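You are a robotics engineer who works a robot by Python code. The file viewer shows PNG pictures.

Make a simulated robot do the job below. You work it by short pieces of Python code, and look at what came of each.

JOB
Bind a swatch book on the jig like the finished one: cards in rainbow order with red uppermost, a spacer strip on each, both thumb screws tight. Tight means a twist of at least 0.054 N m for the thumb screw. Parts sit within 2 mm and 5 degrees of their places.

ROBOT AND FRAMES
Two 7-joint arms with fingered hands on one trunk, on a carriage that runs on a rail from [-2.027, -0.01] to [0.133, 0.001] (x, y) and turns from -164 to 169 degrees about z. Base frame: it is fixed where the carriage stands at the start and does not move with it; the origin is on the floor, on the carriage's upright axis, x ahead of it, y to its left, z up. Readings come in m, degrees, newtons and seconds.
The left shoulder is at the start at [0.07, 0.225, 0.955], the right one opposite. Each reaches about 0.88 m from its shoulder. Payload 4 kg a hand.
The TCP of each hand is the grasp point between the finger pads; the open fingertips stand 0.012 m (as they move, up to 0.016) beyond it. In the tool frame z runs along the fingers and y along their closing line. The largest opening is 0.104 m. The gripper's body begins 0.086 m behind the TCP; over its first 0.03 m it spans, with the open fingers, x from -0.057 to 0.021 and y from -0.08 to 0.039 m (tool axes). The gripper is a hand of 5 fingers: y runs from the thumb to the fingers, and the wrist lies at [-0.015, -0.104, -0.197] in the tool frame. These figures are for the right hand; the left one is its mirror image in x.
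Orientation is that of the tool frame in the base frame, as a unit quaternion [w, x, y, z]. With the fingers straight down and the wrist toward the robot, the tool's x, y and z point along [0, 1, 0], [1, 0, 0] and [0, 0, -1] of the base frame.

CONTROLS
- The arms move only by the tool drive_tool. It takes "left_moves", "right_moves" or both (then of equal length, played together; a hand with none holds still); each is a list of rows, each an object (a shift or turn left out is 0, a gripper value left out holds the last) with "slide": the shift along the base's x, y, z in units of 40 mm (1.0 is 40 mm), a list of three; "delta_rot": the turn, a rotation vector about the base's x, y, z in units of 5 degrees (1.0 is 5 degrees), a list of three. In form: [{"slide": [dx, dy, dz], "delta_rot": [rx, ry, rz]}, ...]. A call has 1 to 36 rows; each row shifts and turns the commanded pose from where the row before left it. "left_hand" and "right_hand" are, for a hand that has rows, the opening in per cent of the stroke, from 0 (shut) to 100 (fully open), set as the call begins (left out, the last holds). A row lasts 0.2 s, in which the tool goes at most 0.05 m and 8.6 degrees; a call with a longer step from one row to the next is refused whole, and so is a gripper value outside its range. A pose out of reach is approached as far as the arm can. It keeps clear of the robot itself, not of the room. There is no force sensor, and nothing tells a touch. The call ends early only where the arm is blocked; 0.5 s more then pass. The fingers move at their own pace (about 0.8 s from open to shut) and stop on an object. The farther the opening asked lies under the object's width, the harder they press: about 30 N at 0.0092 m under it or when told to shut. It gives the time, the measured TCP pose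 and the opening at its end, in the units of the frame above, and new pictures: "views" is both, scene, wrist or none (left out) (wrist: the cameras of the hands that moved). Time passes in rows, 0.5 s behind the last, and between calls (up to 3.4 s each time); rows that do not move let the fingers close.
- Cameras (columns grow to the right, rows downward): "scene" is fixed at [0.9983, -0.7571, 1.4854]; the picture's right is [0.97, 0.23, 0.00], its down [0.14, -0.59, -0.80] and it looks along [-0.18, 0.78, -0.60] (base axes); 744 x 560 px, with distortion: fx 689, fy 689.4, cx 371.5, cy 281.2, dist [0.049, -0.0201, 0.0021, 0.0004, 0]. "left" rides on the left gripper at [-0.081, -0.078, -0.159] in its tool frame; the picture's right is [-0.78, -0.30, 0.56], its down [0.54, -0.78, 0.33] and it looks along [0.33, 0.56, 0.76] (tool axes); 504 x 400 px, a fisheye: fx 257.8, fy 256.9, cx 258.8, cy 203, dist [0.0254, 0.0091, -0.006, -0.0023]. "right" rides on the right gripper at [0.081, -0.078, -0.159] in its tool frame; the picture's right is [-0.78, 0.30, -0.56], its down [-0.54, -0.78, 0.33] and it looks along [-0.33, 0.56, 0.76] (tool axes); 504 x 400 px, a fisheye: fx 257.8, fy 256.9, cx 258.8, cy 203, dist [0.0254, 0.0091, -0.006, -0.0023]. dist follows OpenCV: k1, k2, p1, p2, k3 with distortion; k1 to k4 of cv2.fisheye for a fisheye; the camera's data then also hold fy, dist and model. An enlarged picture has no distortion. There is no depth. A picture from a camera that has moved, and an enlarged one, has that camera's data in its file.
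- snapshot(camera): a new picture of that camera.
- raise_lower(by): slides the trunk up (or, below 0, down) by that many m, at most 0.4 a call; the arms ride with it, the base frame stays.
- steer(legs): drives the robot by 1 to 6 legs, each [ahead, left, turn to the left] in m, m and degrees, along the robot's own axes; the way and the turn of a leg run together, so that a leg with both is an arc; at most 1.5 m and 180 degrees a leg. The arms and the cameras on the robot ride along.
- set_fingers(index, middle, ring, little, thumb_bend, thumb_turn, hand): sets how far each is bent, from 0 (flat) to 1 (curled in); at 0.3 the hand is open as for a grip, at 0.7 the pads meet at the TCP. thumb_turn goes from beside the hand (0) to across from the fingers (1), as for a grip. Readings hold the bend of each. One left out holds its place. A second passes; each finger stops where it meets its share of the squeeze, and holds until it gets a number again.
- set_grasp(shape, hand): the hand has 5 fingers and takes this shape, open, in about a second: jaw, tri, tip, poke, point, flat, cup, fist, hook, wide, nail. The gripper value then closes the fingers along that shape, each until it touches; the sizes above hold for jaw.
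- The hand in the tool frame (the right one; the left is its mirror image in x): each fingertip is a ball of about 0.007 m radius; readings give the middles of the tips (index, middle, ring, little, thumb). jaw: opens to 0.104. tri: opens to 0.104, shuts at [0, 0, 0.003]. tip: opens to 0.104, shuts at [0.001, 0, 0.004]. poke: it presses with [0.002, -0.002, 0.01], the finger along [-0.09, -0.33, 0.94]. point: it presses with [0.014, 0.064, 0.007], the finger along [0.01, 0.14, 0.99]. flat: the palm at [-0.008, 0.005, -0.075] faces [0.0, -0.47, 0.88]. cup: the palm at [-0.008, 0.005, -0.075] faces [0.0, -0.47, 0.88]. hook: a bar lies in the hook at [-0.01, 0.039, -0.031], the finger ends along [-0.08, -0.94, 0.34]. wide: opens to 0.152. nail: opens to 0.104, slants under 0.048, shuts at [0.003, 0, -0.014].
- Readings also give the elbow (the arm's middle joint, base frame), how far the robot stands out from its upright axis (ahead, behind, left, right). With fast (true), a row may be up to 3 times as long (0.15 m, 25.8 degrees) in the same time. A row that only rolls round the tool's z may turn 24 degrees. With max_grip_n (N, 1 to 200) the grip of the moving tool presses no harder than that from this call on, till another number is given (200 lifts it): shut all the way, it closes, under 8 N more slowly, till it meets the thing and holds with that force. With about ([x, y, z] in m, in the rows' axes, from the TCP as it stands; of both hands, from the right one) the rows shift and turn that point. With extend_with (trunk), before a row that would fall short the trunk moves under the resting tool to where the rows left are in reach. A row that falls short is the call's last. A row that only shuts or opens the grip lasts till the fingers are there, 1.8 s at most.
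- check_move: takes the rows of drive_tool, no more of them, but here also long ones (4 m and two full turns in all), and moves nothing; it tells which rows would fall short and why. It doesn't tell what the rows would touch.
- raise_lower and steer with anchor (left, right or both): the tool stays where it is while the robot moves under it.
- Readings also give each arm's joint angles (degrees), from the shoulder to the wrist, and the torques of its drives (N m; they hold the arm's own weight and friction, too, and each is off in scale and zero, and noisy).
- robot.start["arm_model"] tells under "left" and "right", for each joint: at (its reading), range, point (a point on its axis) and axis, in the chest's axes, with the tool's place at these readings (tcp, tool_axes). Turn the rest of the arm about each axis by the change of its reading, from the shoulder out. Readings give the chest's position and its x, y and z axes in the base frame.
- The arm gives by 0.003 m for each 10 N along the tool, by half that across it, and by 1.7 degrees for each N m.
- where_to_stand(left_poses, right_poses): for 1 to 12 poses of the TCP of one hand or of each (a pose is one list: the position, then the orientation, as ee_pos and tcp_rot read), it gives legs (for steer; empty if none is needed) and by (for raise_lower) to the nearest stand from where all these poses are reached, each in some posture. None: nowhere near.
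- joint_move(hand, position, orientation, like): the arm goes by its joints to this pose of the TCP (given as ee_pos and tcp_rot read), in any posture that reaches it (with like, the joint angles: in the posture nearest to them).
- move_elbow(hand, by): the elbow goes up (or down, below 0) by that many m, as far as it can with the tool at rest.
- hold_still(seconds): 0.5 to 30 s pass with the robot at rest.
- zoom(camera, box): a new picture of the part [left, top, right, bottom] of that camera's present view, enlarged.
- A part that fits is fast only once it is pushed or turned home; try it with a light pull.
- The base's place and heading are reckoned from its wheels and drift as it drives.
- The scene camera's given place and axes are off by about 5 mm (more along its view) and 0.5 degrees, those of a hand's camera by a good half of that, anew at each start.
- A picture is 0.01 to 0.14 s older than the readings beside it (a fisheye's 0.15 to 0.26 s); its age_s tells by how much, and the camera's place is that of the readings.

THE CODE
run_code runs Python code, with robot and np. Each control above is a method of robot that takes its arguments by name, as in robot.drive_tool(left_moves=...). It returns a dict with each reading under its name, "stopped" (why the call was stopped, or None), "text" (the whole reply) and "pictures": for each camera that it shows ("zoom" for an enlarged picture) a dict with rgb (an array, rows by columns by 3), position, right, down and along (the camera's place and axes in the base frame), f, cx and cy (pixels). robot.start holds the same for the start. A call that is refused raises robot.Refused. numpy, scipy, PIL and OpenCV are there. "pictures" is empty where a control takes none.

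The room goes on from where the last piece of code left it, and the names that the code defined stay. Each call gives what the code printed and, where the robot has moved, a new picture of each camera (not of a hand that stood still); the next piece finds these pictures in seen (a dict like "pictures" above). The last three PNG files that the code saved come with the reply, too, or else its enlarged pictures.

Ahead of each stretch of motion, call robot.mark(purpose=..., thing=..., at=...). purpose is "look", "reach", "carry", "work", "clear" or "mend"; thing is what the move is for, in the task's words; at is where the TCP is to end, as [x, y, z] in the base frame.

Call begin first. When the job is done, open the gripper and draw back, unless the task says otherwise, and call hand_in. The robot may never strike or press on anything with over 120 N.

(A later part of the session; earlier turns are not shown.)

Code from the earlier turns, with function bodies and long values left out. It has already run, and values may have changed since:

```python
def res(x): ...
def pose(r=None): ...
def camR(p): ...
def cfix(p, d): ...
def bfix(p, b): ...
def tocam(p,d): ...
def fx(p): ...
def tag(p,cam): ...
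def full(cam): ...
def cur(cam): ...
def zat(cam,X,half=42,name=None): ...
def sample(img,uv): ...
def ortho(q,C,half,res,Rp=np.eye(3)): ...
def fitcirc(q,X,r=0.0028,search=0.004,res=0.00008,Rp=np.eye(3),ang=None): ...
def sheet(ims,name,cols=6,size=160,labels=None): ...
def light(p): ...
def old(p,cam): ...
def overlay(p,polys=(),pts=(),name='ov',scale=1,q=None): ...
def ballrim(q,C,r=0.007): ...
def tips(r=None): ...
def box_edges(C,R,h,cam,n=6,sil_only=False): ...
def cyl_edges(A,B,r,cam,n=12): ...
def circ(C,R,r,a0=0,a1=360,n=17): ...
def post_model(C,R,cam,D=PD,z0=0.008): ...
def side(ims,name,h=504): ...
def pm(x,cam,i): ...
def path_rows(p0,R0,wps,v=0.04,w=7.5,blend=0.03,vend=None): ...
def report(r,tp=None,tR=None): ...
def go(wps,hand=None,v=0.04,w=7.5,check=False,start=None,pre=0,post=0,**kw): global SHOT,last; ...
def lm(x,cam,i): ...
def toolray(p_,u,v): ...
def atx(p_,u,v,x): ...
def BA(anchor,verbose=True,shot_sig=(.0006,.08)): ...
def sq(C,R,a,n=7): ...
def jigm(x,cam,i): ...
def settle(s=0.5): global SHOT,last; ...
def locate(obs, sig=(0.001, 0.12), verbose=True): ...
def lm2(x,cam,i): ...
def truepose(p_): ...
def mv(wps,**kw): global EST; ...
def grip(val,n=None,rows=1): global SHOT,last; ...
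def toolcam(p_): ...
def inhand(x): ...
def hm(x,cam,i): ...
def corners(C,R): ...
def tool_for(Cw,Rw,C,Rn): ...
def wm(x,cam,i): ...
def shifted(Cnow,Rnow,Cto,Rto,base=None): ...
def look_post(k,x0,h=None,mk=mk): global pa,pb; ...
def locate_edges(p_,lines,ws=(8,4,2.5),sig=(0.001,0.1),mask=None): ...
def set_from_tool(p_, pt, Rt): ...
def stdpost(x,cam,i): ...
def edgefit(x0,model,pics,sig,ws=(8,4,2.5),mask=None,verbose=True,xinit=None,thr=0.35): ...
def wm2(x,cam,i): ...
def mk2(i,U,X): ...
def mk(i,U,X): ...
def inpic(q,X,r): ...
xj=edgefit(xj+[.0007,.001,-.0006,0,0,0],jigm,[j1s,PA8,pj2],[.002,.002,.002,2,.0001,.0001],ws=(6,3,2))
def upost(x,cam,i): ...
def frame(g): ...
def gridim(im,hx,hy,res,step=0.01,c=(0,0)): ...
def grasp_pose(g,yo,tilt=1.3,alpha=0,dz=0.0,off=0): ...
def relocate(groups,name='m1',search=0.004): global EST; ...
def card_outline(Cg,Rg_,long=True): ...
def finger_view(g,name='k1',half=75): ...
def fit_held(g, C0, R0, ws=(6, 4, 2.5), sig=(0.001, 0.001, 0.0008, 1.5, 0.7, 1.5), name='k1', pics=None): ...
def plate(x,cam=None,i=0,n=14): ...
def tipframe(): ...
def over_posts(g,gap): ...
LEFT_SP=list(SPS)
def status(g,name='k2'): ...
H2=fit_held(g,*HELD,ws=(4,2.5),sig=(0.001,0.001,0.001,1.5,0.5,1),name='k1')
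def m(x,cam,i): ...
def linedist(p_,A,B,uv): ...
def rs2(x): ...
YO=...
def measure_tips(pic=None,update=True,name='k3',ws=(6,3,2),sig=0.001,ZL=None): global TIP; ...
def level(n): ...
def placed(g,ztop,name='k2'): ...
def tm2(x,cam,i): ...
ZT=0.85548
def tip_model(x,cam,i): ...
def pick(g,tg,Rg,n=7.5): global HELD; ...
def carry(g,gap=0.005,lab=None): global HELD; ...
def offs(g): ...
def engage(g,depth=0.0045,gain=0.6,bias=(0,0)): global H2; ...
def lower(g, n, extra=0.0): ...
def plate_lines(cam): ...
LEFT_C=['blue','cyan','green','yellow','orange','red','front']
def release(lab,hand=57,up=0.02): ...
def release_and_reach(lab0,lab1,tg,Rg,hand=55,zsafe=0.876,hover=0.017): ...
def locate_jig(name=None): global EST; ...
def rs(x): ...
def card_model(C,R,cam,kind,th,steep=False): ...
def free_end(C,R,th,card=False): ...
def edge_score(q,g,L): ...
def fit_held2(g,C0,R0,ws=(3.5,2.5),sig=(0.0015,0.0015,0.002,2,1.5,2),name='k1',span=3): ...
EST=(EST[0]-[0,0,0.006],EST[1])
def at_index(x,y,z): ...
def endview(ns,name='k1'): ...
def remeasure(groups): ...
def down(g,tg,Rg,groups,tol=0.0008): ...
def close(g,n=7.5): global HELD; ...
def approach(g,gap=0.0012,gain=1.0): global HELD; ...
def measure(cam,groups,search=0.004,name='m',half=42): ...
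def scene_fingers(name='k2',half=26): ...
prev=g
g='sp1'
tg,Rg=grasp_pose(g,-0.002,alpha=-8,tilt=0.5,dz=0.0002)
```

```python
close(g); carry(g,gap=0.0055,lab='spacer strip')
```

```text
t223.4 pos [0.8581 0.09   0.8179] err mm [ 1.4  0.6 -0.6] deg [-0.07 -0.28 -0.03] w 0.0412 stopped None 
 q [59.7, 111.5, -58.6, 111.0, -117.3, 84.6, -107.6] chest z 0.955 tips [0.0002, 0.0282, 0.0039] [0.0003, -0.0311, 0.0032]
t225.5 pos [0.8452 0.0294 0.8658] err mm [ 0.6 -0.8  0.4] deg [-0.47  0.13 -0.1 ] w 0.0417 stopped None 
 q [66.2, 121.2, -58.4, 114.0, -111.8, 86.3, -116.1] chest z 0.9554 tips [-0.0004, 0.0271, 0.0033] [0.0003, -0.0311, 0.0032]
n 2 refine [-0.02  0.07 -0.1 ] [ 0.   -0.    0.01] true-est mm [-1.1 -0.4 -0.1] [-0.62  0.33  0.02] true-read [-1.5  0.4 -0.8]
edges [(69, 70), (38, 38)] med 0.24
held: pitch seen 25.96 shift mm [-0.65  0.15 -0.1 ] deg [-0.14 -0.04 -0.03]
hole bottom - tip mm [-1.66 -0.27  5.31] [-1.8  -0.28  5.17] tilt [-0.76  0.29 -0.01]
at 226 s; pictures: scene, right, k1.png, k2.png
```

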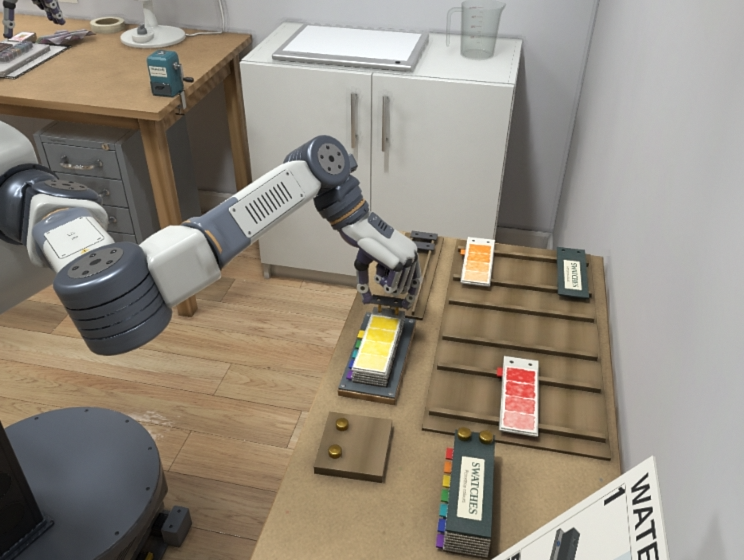

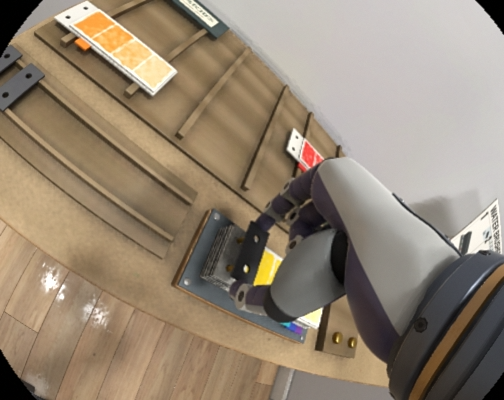

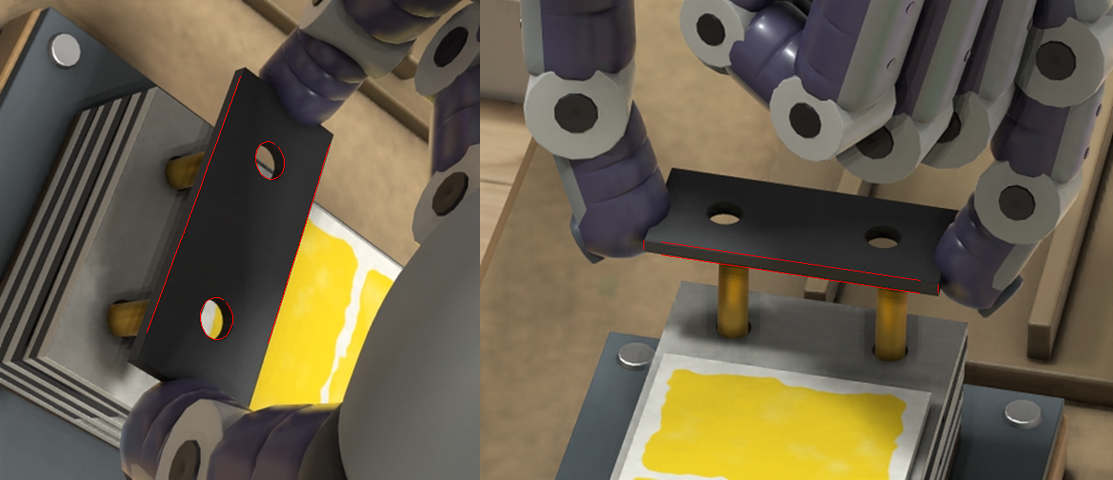

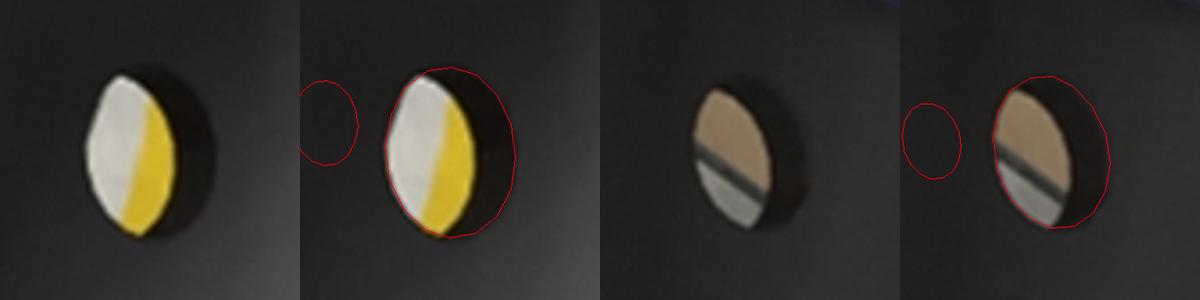

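```python
approach(g,gap=0.0014,gain=0.85)
```

```text
t226.9 pos [0.8465 0.0317 0.8608] err mm [ 1.5  1.7 -0.6] deg [ 0.36 -0.08 -0.12] w 0.0417 stopped None 
 q [66.7, 121.7, -59.6, 114.1, -111.9, 84.6, -115.6] chest z 0.9554 tips [-0.0004, 0.0271, 0.0033] [0.0003, -0.0311, 0.0032]
n 2 refine [-0.06  0.03 -0.05] [-0.   -0.    0.02] true-est mm [ 0.3 -0.1  0.1] [ 0.36  0.07 -0.01] true-read [-1.  -1.7  0.8]
edges [(66, 70), (38, 38)] med 0.28
held: pitch seen 25.97 shift mm [ 0.03  0.04 -0.03] deg [ 0.08  0.19 -0.12]
hole bottom - tip mm [0.12 0.01 1.54] [-0.02 -0.06  1.42] tilt [ 0.44  0.26 -0.13]
at 227 s; pictures: scene, right, k1.png, k2.png
```

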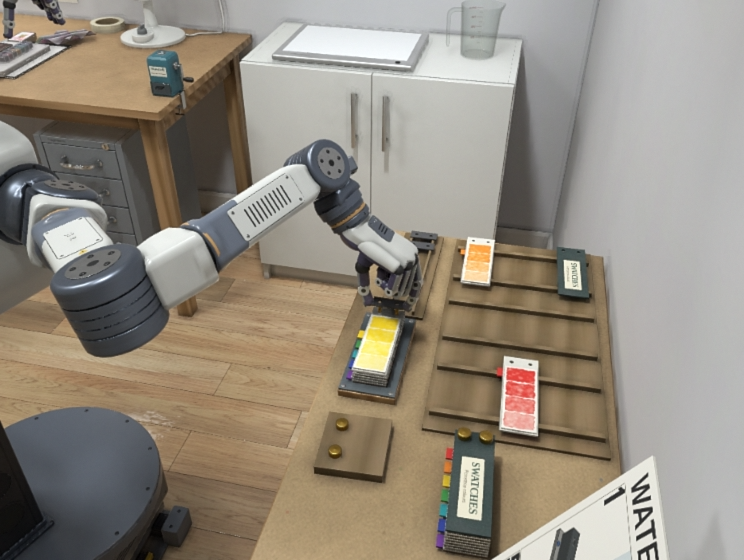

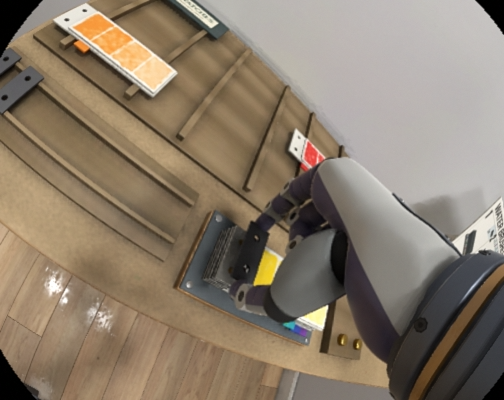

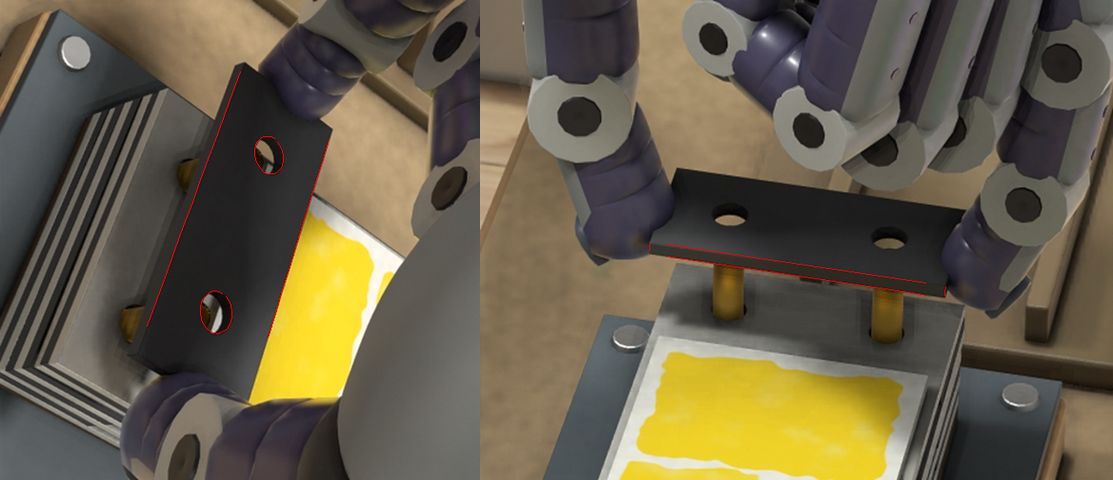

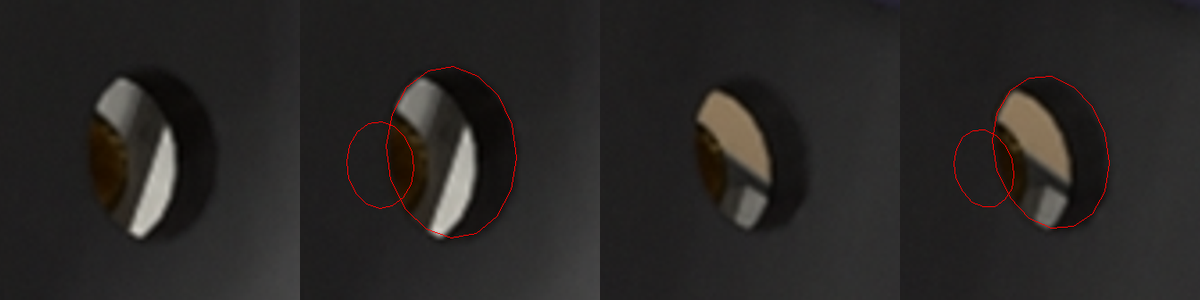

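```python
engage(g,depth=0.0045,gain=0.5,bias=(0,-0.0002))
```

```text
t228.9 pos [0.8469 0.0293 0.8548] err mm [ 1.6 -0.5 -0.7] deg [-0.   -0.14 -0.11] w 0.0417 stopped None 
 q [66.6, 121.9, -60.7, 114.4, -112.2, 83.7, -115.1] chest z 0.9554 tips [-0.0004, 0.0271, 0.0033] [0.0003, -0.0311, 0.0032]
n 2 refine [-0.02  0.11  0.06] [ 0.   -0.   -0.01] true-est mm [ 0.3 -0.7  0.5] [0.03 0.07 0.02] true-read [-1.4 -0.3  1. ]
edges [(65, 70), (36, 38)] med 0.41
held: pitch seen 25.95 shift mm [ 0.03  0.02 -0.  ] deg [0.14 0.1  0.04]
hole bottom - tip mm [ 0.42 -0.93 -3.97] [ 0.28 -0.99 -4.12] tilt [ 0.47  0.33 -0.11]
at 230 s; pictures: scene, right, k1.png, k2.png
```

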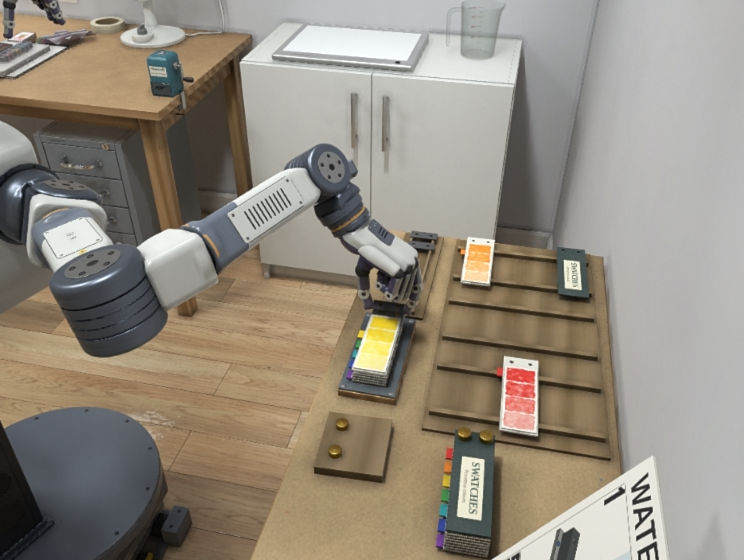

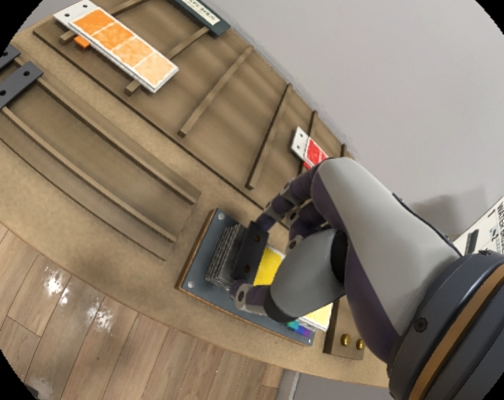

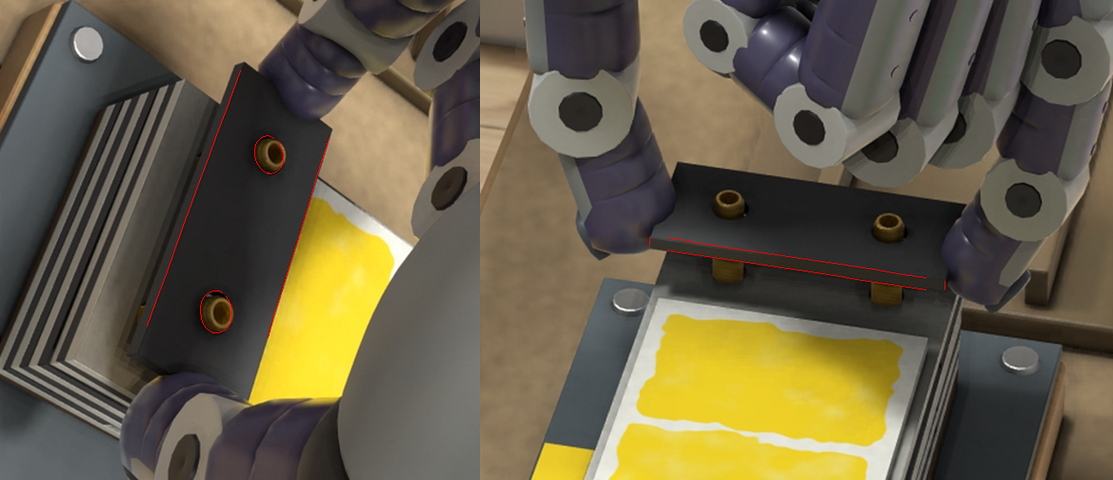

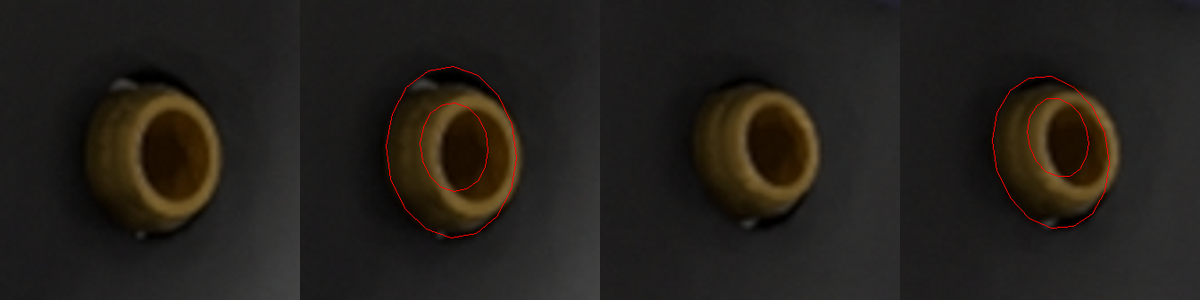

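```python
HELD=H2; lower(g,9)
prev=g; g='orange'; LEFT_C.remove(g)
tg,Rg=grasp_pose(g,YO[g],tilt=0.8,dz=0.0001)
release_and_reach('spacer strip','orange card',tg,Rg,hand=56,zsafe=0.880)
relocate(['orange','front','sp6','sp7'],name=None); finger_view(g)
placed(prev,level(10),name='k2'); measure_tips()
```

```text
release height 2.5
t230.8 pos [0.8461 0.0308 0.8484] err mm [0.9 1.2 0.6] deg [-0.2  -0.2   0.03] w 0.0417 stopped None 
 q [66.5, 122.0, -61.9, 115.0, -112.9, 82.7, -114.1] chest z 0.9554 tips [-0.0004, 0.0271, 0.0033] [0.0003, -0.0311, 0.0032]
t232.7 pos [0.8464 0.0311 0.8694] err mm [1.2 1.5 1.4] deg [ 0.04 -0.3  -0.12] w 0.0601 stopped None 
 q [65.9, 121.8, -58.0, 113.9, -111.1, 85.2, -116.0] chest z 0.9554 tips [-0.0003, 0.0362, 0.0041] [0.0, -0.0378, 0.0028]
t235.0 pos [0.9626 0.2329 0.8367] err mm [ 2.1  1.1 -0.1] deg [-0.25 -0.26  0.07] w 0.0596 stopped None 
 q [59.6, 78.7, -38.9, 76.0, -134.2, 89.0, -124.0] chest z 0.959 tips [-0.0003, 0.0362, 0.0041] [0.0, -0.0378, 0.0028]
shot corr world mm [-0.29 -1.55  0.56] deg [-0.12  0.06 -0.04] rms 0.57
n 7 true-est mm [0.5 1.4 0.5] [-0.5  -0.09  0.26] true-read [-1.5 -0.   0.4]
edges [(52, 57)] med 0.22
placed sp1 shift mm [ 0.38 -1.18 -0.06] yaw -0.11 centre shift [ 0.38 -1.18]
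tips vs pockets mm [array([0.1 , 0.24]), array([0.19, 0.27])] moved [array([-0.01,  0.05]), array([-0.06,  0.03])]
at 236 s; pictures: scene, right, k1.png, k2.png, k3.png
```

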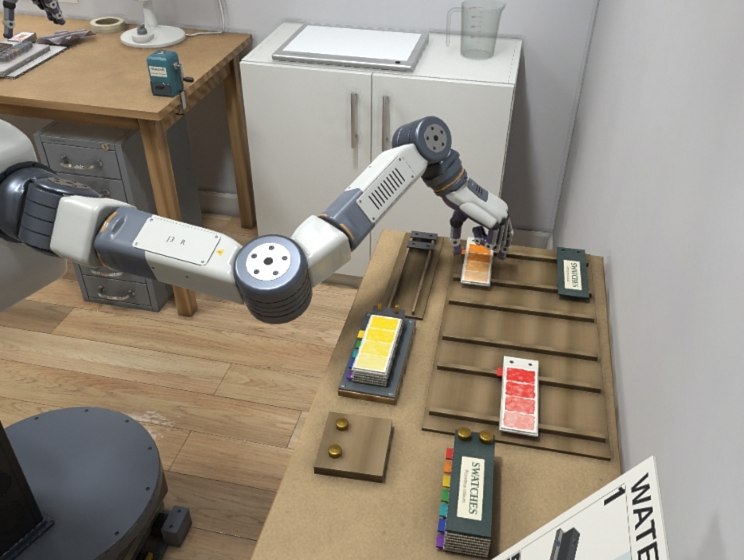

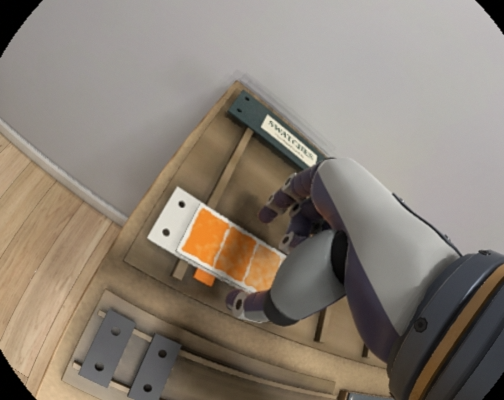

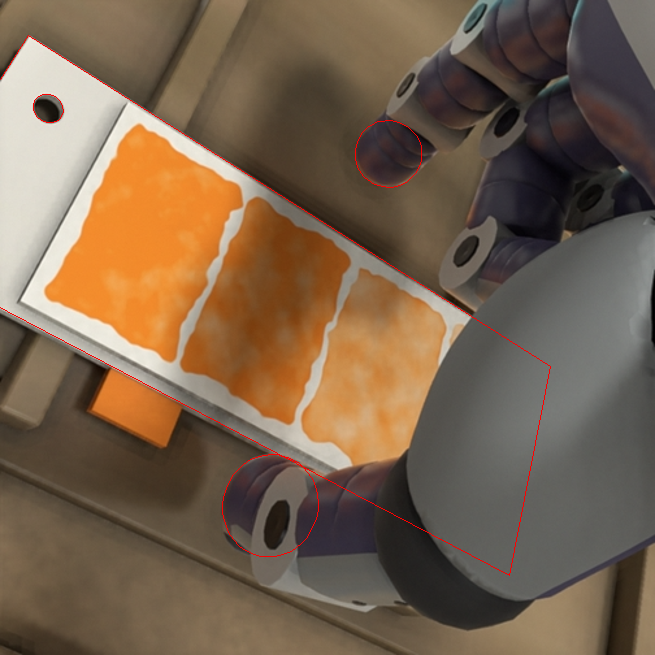

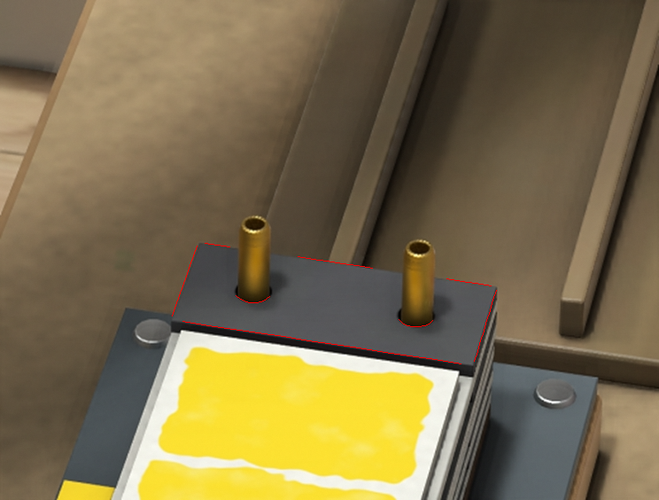

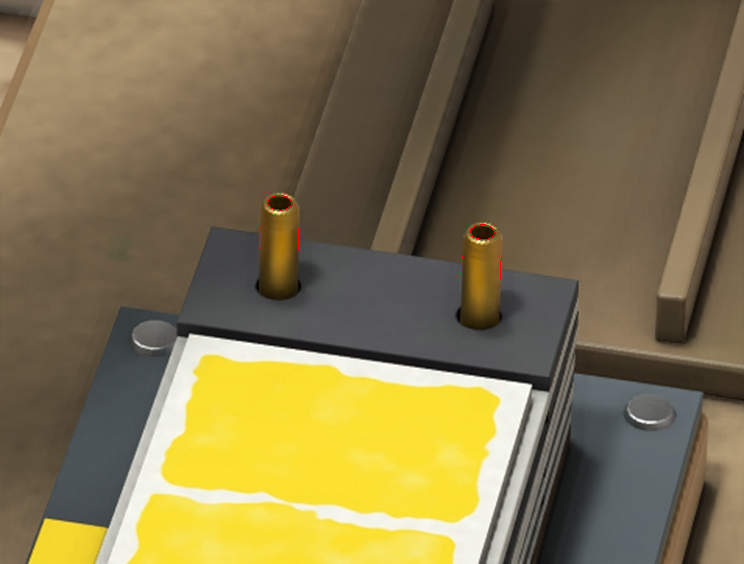

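```python
down(g,tg,Rg,['orange','front','sp6','sp7'],tol=0.0006); finger_view(g)
```

```text
t236.8 pos [0.9609 0.2325 0.8191] err mm [ 0.4  0.7 -0.7] deg [ 0.32 -0.65 -0.25] w 0.0596 stopped None 
 q [56.0, 80.5, -39.6, 77.8, -132.6, 85.8, -120.4] chest z 0.959 tips [-0.0003, 0.0362, 0.0041] [0.0, -0.0378, 0.0028]
shot corr world mm [ 0.83 -1.04 -0.76] deg [-0.1   0.03  0.05] rms 0.54
n 7 true-est mm [-0.4 -0.8 -0.8] [ 0.2  -0.46 -0.2 ] true-read [-0.8 -1.3 -0.1]
t238.0 pos [0.961  0.2328 0.8192] err mm [ 0.6  1.2 -0.4] deg [ 0.05 -0.28 -0.05] w 0.0596 stopped None 
 q [56.2, 80.5, -39.6, 77.8, -132.7, 86.0, -120.6] chest z 0.959 tips [-0.0003, 0.0362, 0.0041] [0.0, -0.0378, 0.0028]
shot corr world mm [-0.15 -1.32  1.  ] deg [-0.12  0.02 -0.03] rms 0.55
n 7 true-est mm [-0.2 -0.5  0.6] [-0.07  0.   -0.  ] true-read [-0.9 -1.8  1. ]
balls in part frame mm [array([ 35.7, -64.4,   0.7]), array([-36.3, -64.1,   0.1])]
at 238 s; pictures: scene, right, k1.png
```

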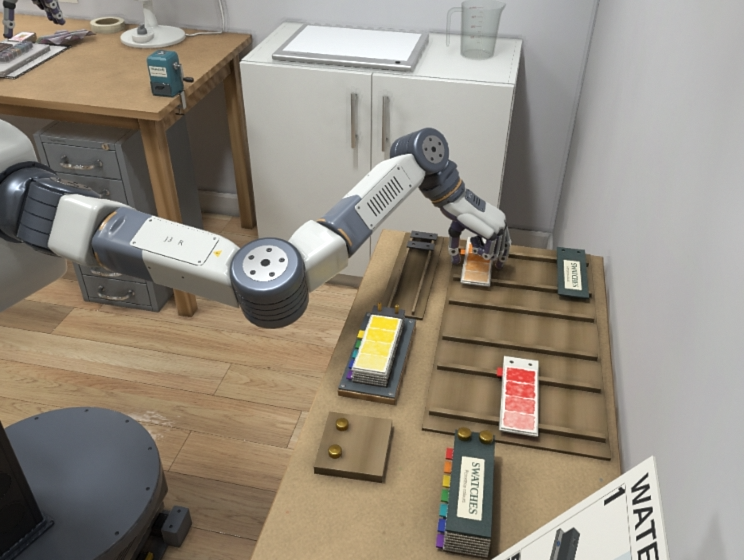

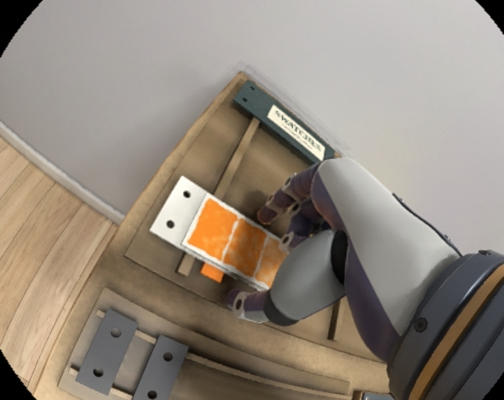

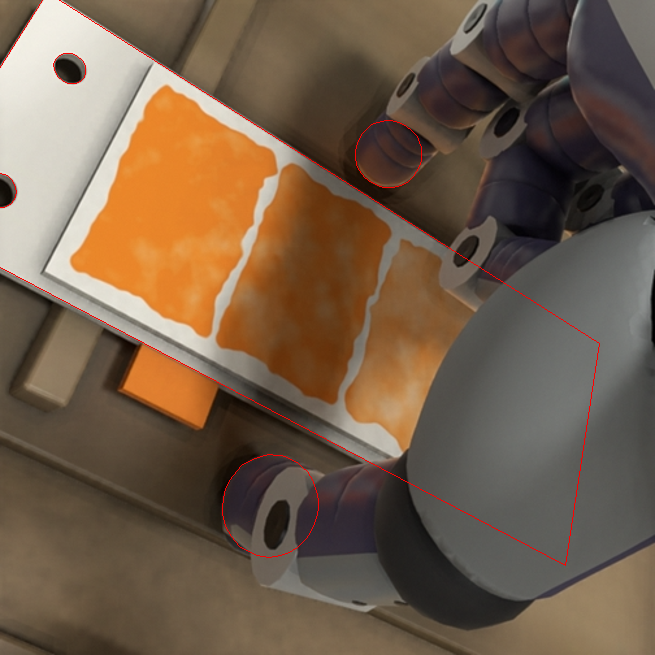

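```python
close(g); carry(g,gap=0.006)
```

```text
t239.6 pos [0.961  0.2329 0.819 ] err mm [ 0.9  1.8 -1.2] deg [ 0.12 -0.28 -0.05] w 0.0432 stopped None 
 q [56.2, 80.5, -39.6, 77.8, -132.7, 86.0, -120.6] chest z 0.959 tips [0.0001, 0.0256, 0.0038] [0.0004, -0.0322, 0.0034]
t242.9 pos [ 0.8467 -0.0327  0.8647] err mm [ 2.   0.5 -1.8] deg [0.13 0.04 0.11] w 0.0425 stopped None 
 q [71.0, 135.1, -66.0, 114.4, -104.7, 70.9, -122.7] chest z 0.952 tips [0.001, 0.0266, 0.0045] [-0.0001, -0.0308, 0.0033]
n 2 refine [-0.08 -0.08  0.21] [0.  0.  0.1] true-est mm [ 0.2  0.2 -1.5] [0.22 0.31 0.01] true-read [-1.9 -0.3  0. ]
edges [(80, 84), (36, 36), (77, 84)] med 0.47
held: pitch seen 26.12 shift mm [-0.91 -0.01  0.01] deg [-0.7  -0.17 -0.07]
hole bottom - tip mm [-0.75  0.2   4.81] [-0.84  0.16  4.75] tilt [-0.48  0.13 -0.06]
at 243 s; pictures: scene, right, k1.png, k2.png
```

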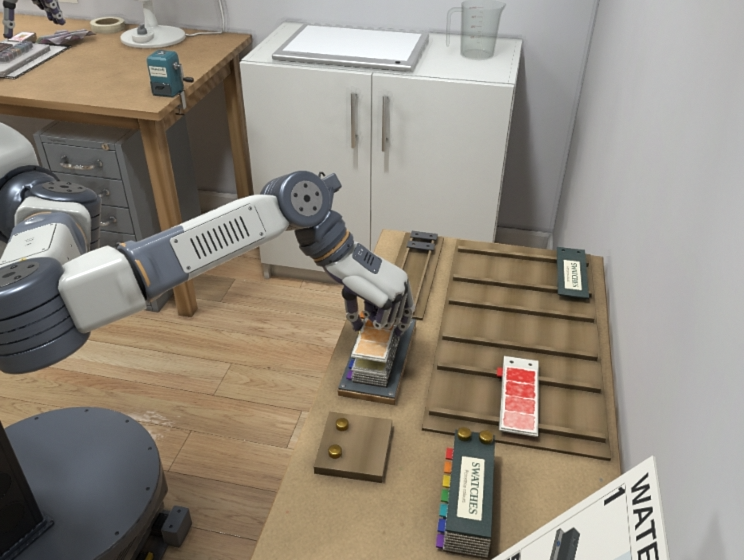

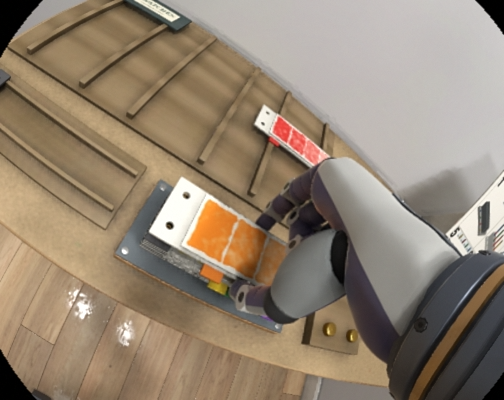

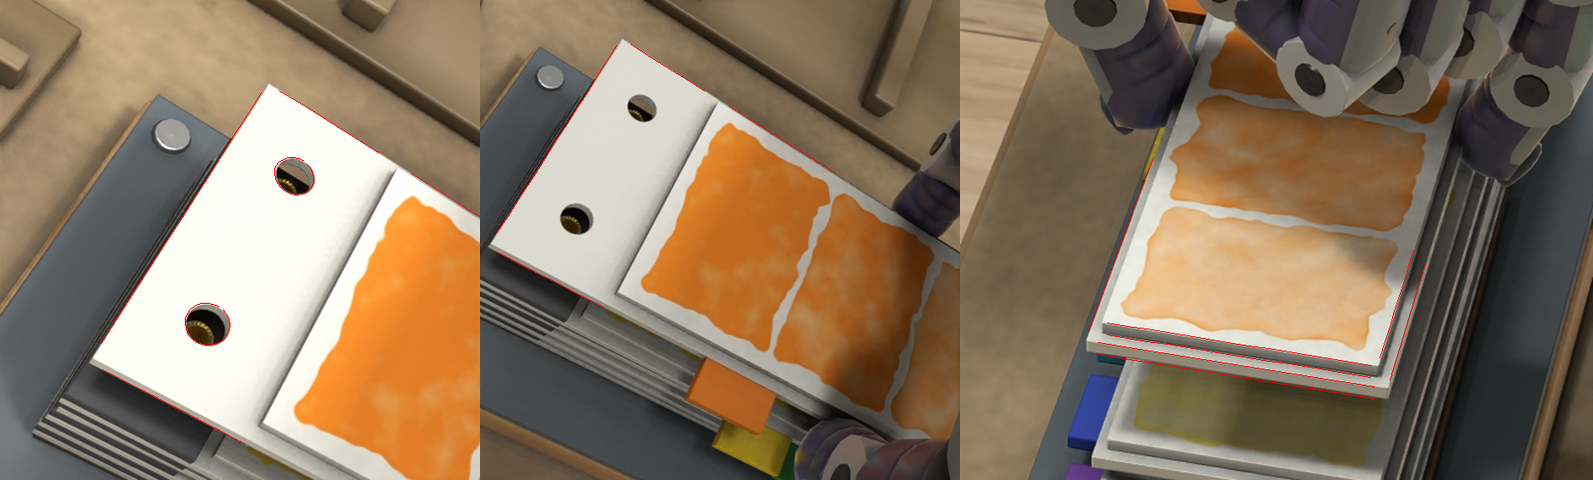

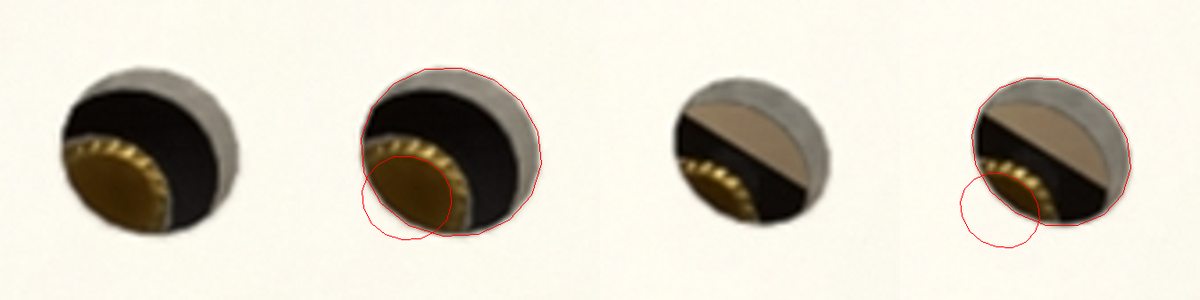

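```python
approach(g,gap=0.001,gain=0.85)
```

```text
t244.0 pos [ 0.846  -0.0319  0.8618] err mm [0.4 1.3 1.1] deg [ 0.25 -0.62  0.05] w 0.0425 stopped None 
 q [71.4, 135.4, -66.9, 114.7, -105.3, 69.9, -122.1] chest z 0.952 tips [0.001, 0.0266, 0.0045] [-0.0001, -0.0308, 0.0033]
n 2 refine [-0.02  0.01  0.03] [0.   0.   0.04] true-est mm [-0.   0.8  0.9] [ 0.13 -0.12  0.  ] true-read [-0.4 -0.  -0.1]
edges [(79, 84), (36, 36), (77, 84)] med 0.28
held: pitch seen 26.04 shift mm [-0.01  0.07  0.05] deg [ 0.25  0.   -0.19]
hole bottom - tip mm [-0.1   0.95  2.07] [-0.19  0.85  2.12] tilt [ 0.38 -0.11 -0.19]
at 245 s; pictures: scene, right, k1.png, k2.png
```

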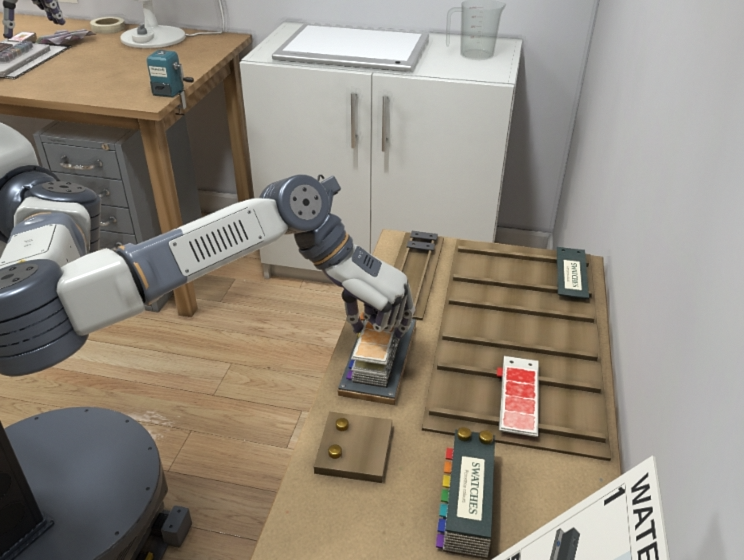

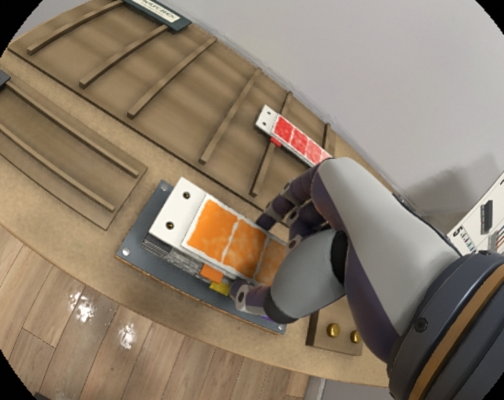

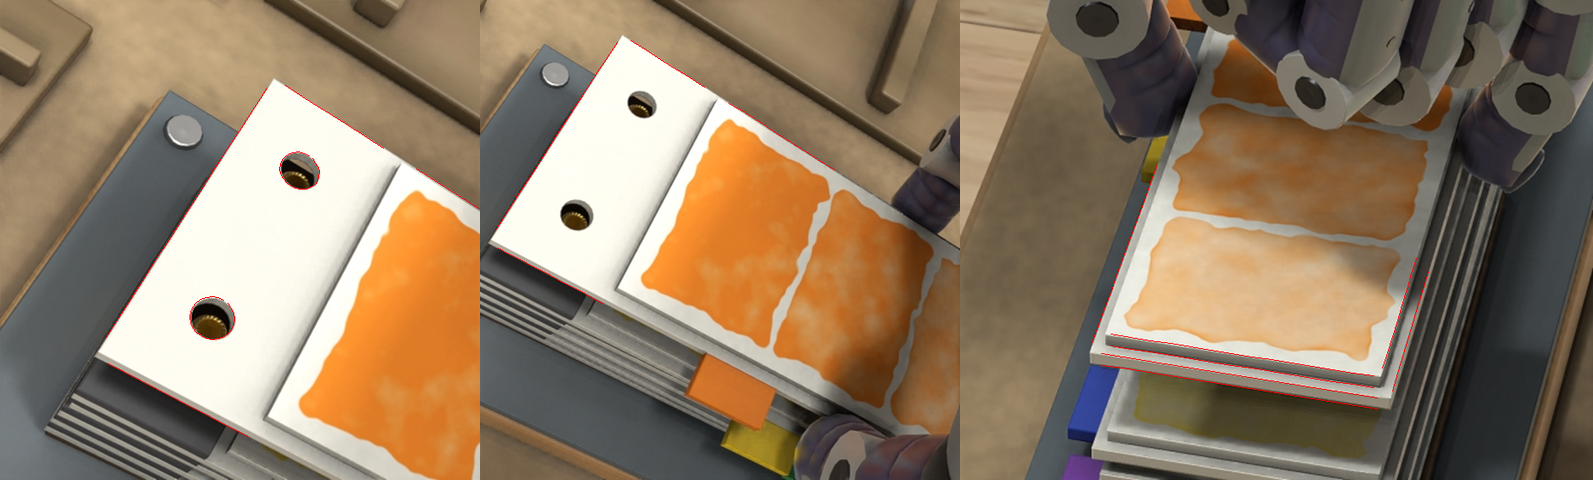

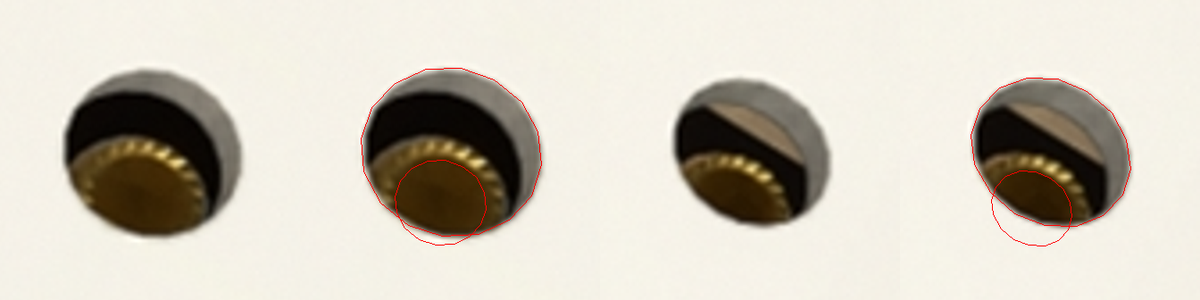

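```python
engage(g,depth=0.004,gain=0.85)
```

```text
t246.0 pos [ 0.8468 -0.0333  0.8547] err mm [ 1.1 -0.1 -0.8] deg [-0.05 -0.34  0.04] w 0.0425 stopped None 
 q [71.6, 135.4, -68.1, 114.8, -105.9, 69.0, -122.0] chest z 0.952 tips [0.001, 0.0266, 0.0045] [-0.0001, -0.0308, 0.0033]
n 2 refine [-0.03 -0.    0.07] [ 0.   -0.    0.06] true-est mm [ 1.1 -0.8  0.1] [ 0.01 -0.15 -0.  ] true-read [ 0.1 -0.7  0.8]
edges [(79, 84), (36, 36), (76, 84)] med 0.29
held: pitch seen 26.54 shift mm [-0.06 -0.11  3.08] deg [2.43 0.09 0.09]
hole bottom - tip mm [ 1.15 -0.6  -3.96] [ 1.06 -0.69 -3.84] tilt [ 0.39 -0.26 -0.19]
at 247 s; pictures: scene, right, k1.png, k2.png
```

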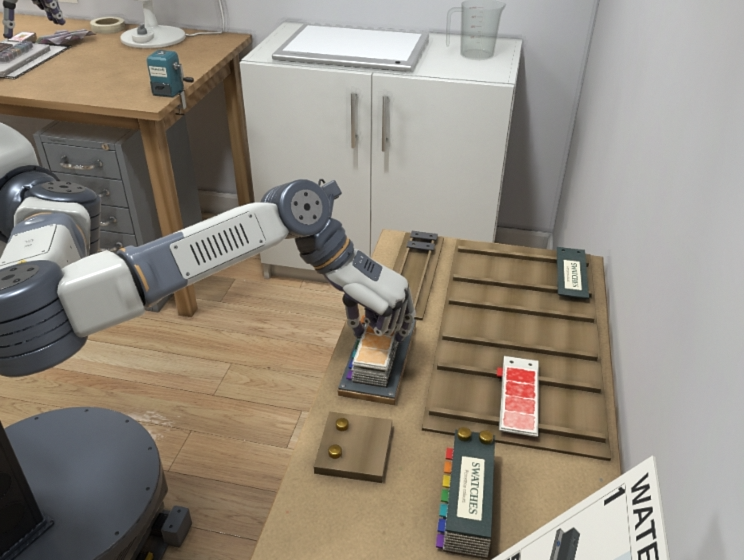

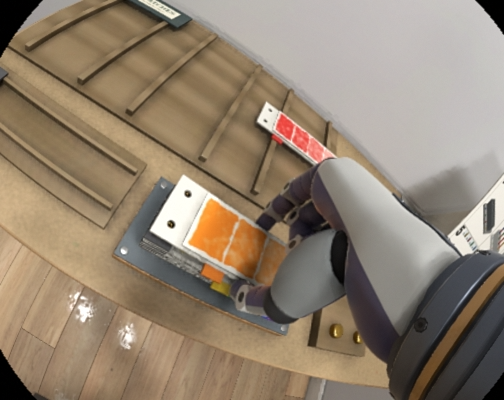

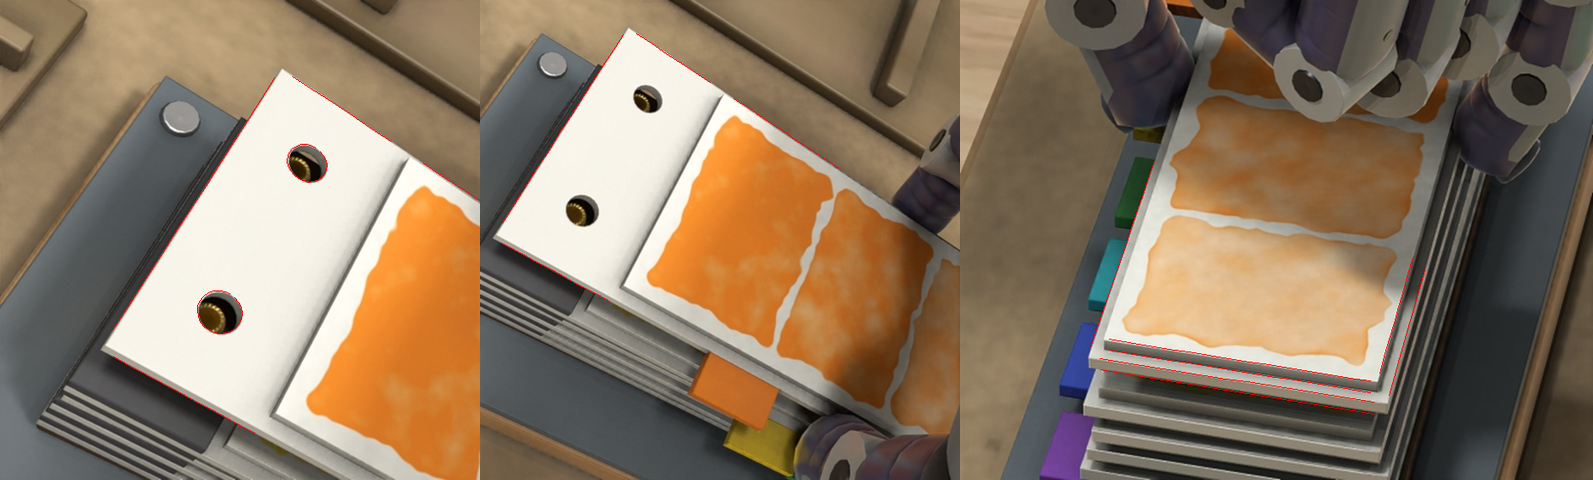

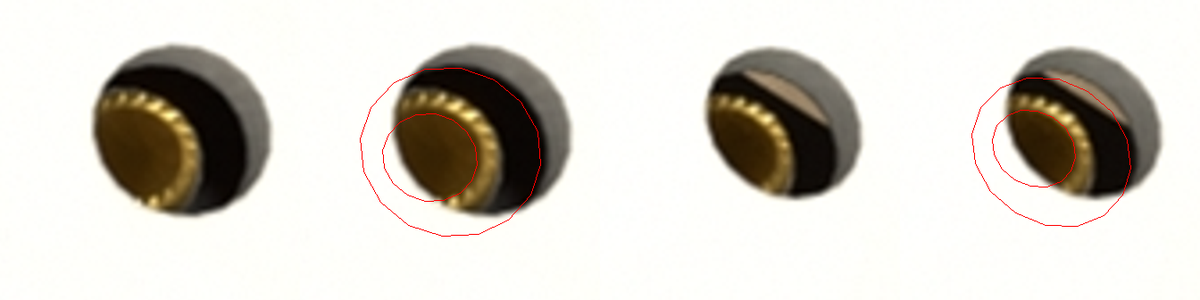

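```python
HELD=H2; HELD=fit_held2(g,*HELD); status(g)
C=EST[0]+EST[1]@HELD[0]; R=EST[1]@HELD[1]
print('tail bottom z',(C+R@[0,-0.13,-0.0025]).round(4),'patch top below',level(10))
```

```text
edges [(79, 84), (36, 36), (76, 84)] med 0.43
held: pitch seen 26.11 shift mm [-0.09 -0.03  0.17] deg [ 0.07 -0.05  0.05]
hole bottom - tip mm [ 0.97 -0.71 -0.71] [ 0.89 -0.74 -0.61] tilt [ 2.88 -0.21 -0.05]
tail bottom z [ 0.8473 -0.0991  0.8483] patch top below 0.8432635442994312
at 247 s; pictures: k1.png, k2.png
```

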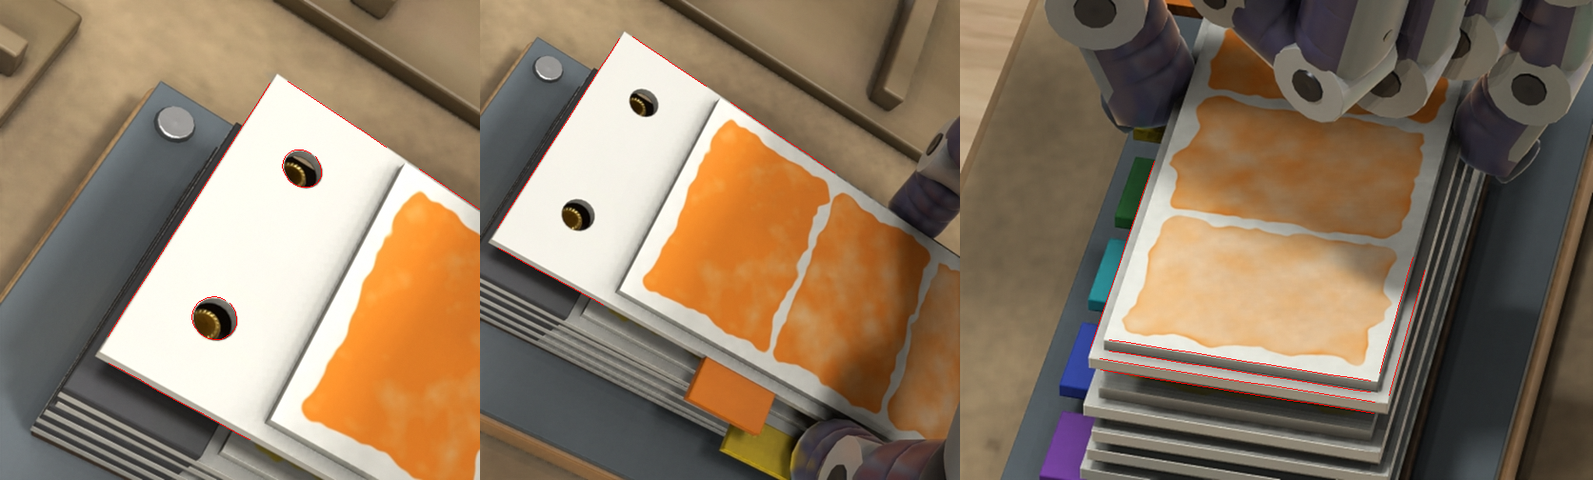

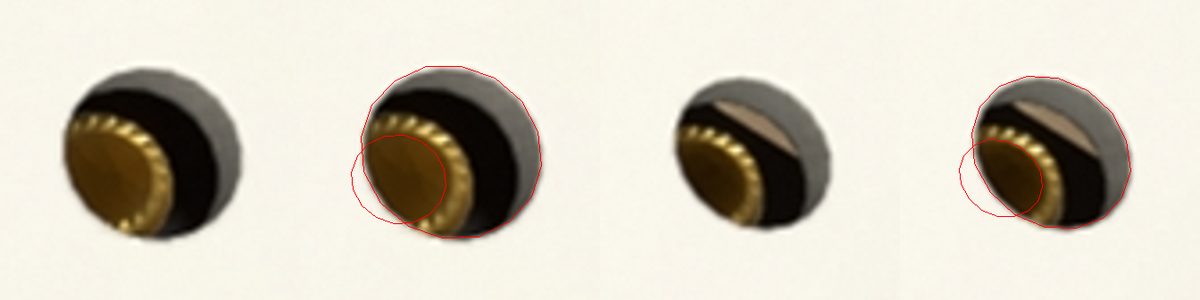

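```python
d=offs(g); p0=EST[0].copy()
tp,tR=over_posts(g,-0.0035)
mv([(p0-np.r_[d[:2]*0.9,0]+[0,0,0.0003],None,0.0006),(tp+np.r_[d[:2]*0.1,0],tR,0.001)],w=1.0,post=1); settle()
locate_jig(); HELD=fit_held2(g,*HELD,ws=(8,4,2.5)); status(g)
```

```text
t248.4 pos [ 0.8457 -0.0322  0.857 ] err mm [-0.4  1.   1. ] deg [-0.01 -0.01 -0.19] w 0.0425 stopped None 
 q [70.9, 134.1, -67.4, 115.2, -107.5, 71.9, -121.7] chest z 0.955 tips [0.001, 0.0266, 0.0045] [-0.0001, -0.0308, 0.0033]
n 2 refine [-0.04 -0.11  0.09] [ 0.   -0.    0.07] true-est mm [-0.8  0.1 -0.2] [-0.09  0.13 -0.07] true-read [-0.5 -0.8 -1.1]
edges [(73, 84), (36, 36), (74, 84)] med 0.28
held: pitch seen 25.65 shift mm [ 0.   -0.02 -2.39] deg [-2.15  0.13 -0.05]
hole bottom - tip mm [-0.58 -0.05 -6.15] [-0.66 -0.11 -6.27] tilt [-2.24  0.25 -0.12]
at 249 s; pictures: scene, k1.png, k2.png
```

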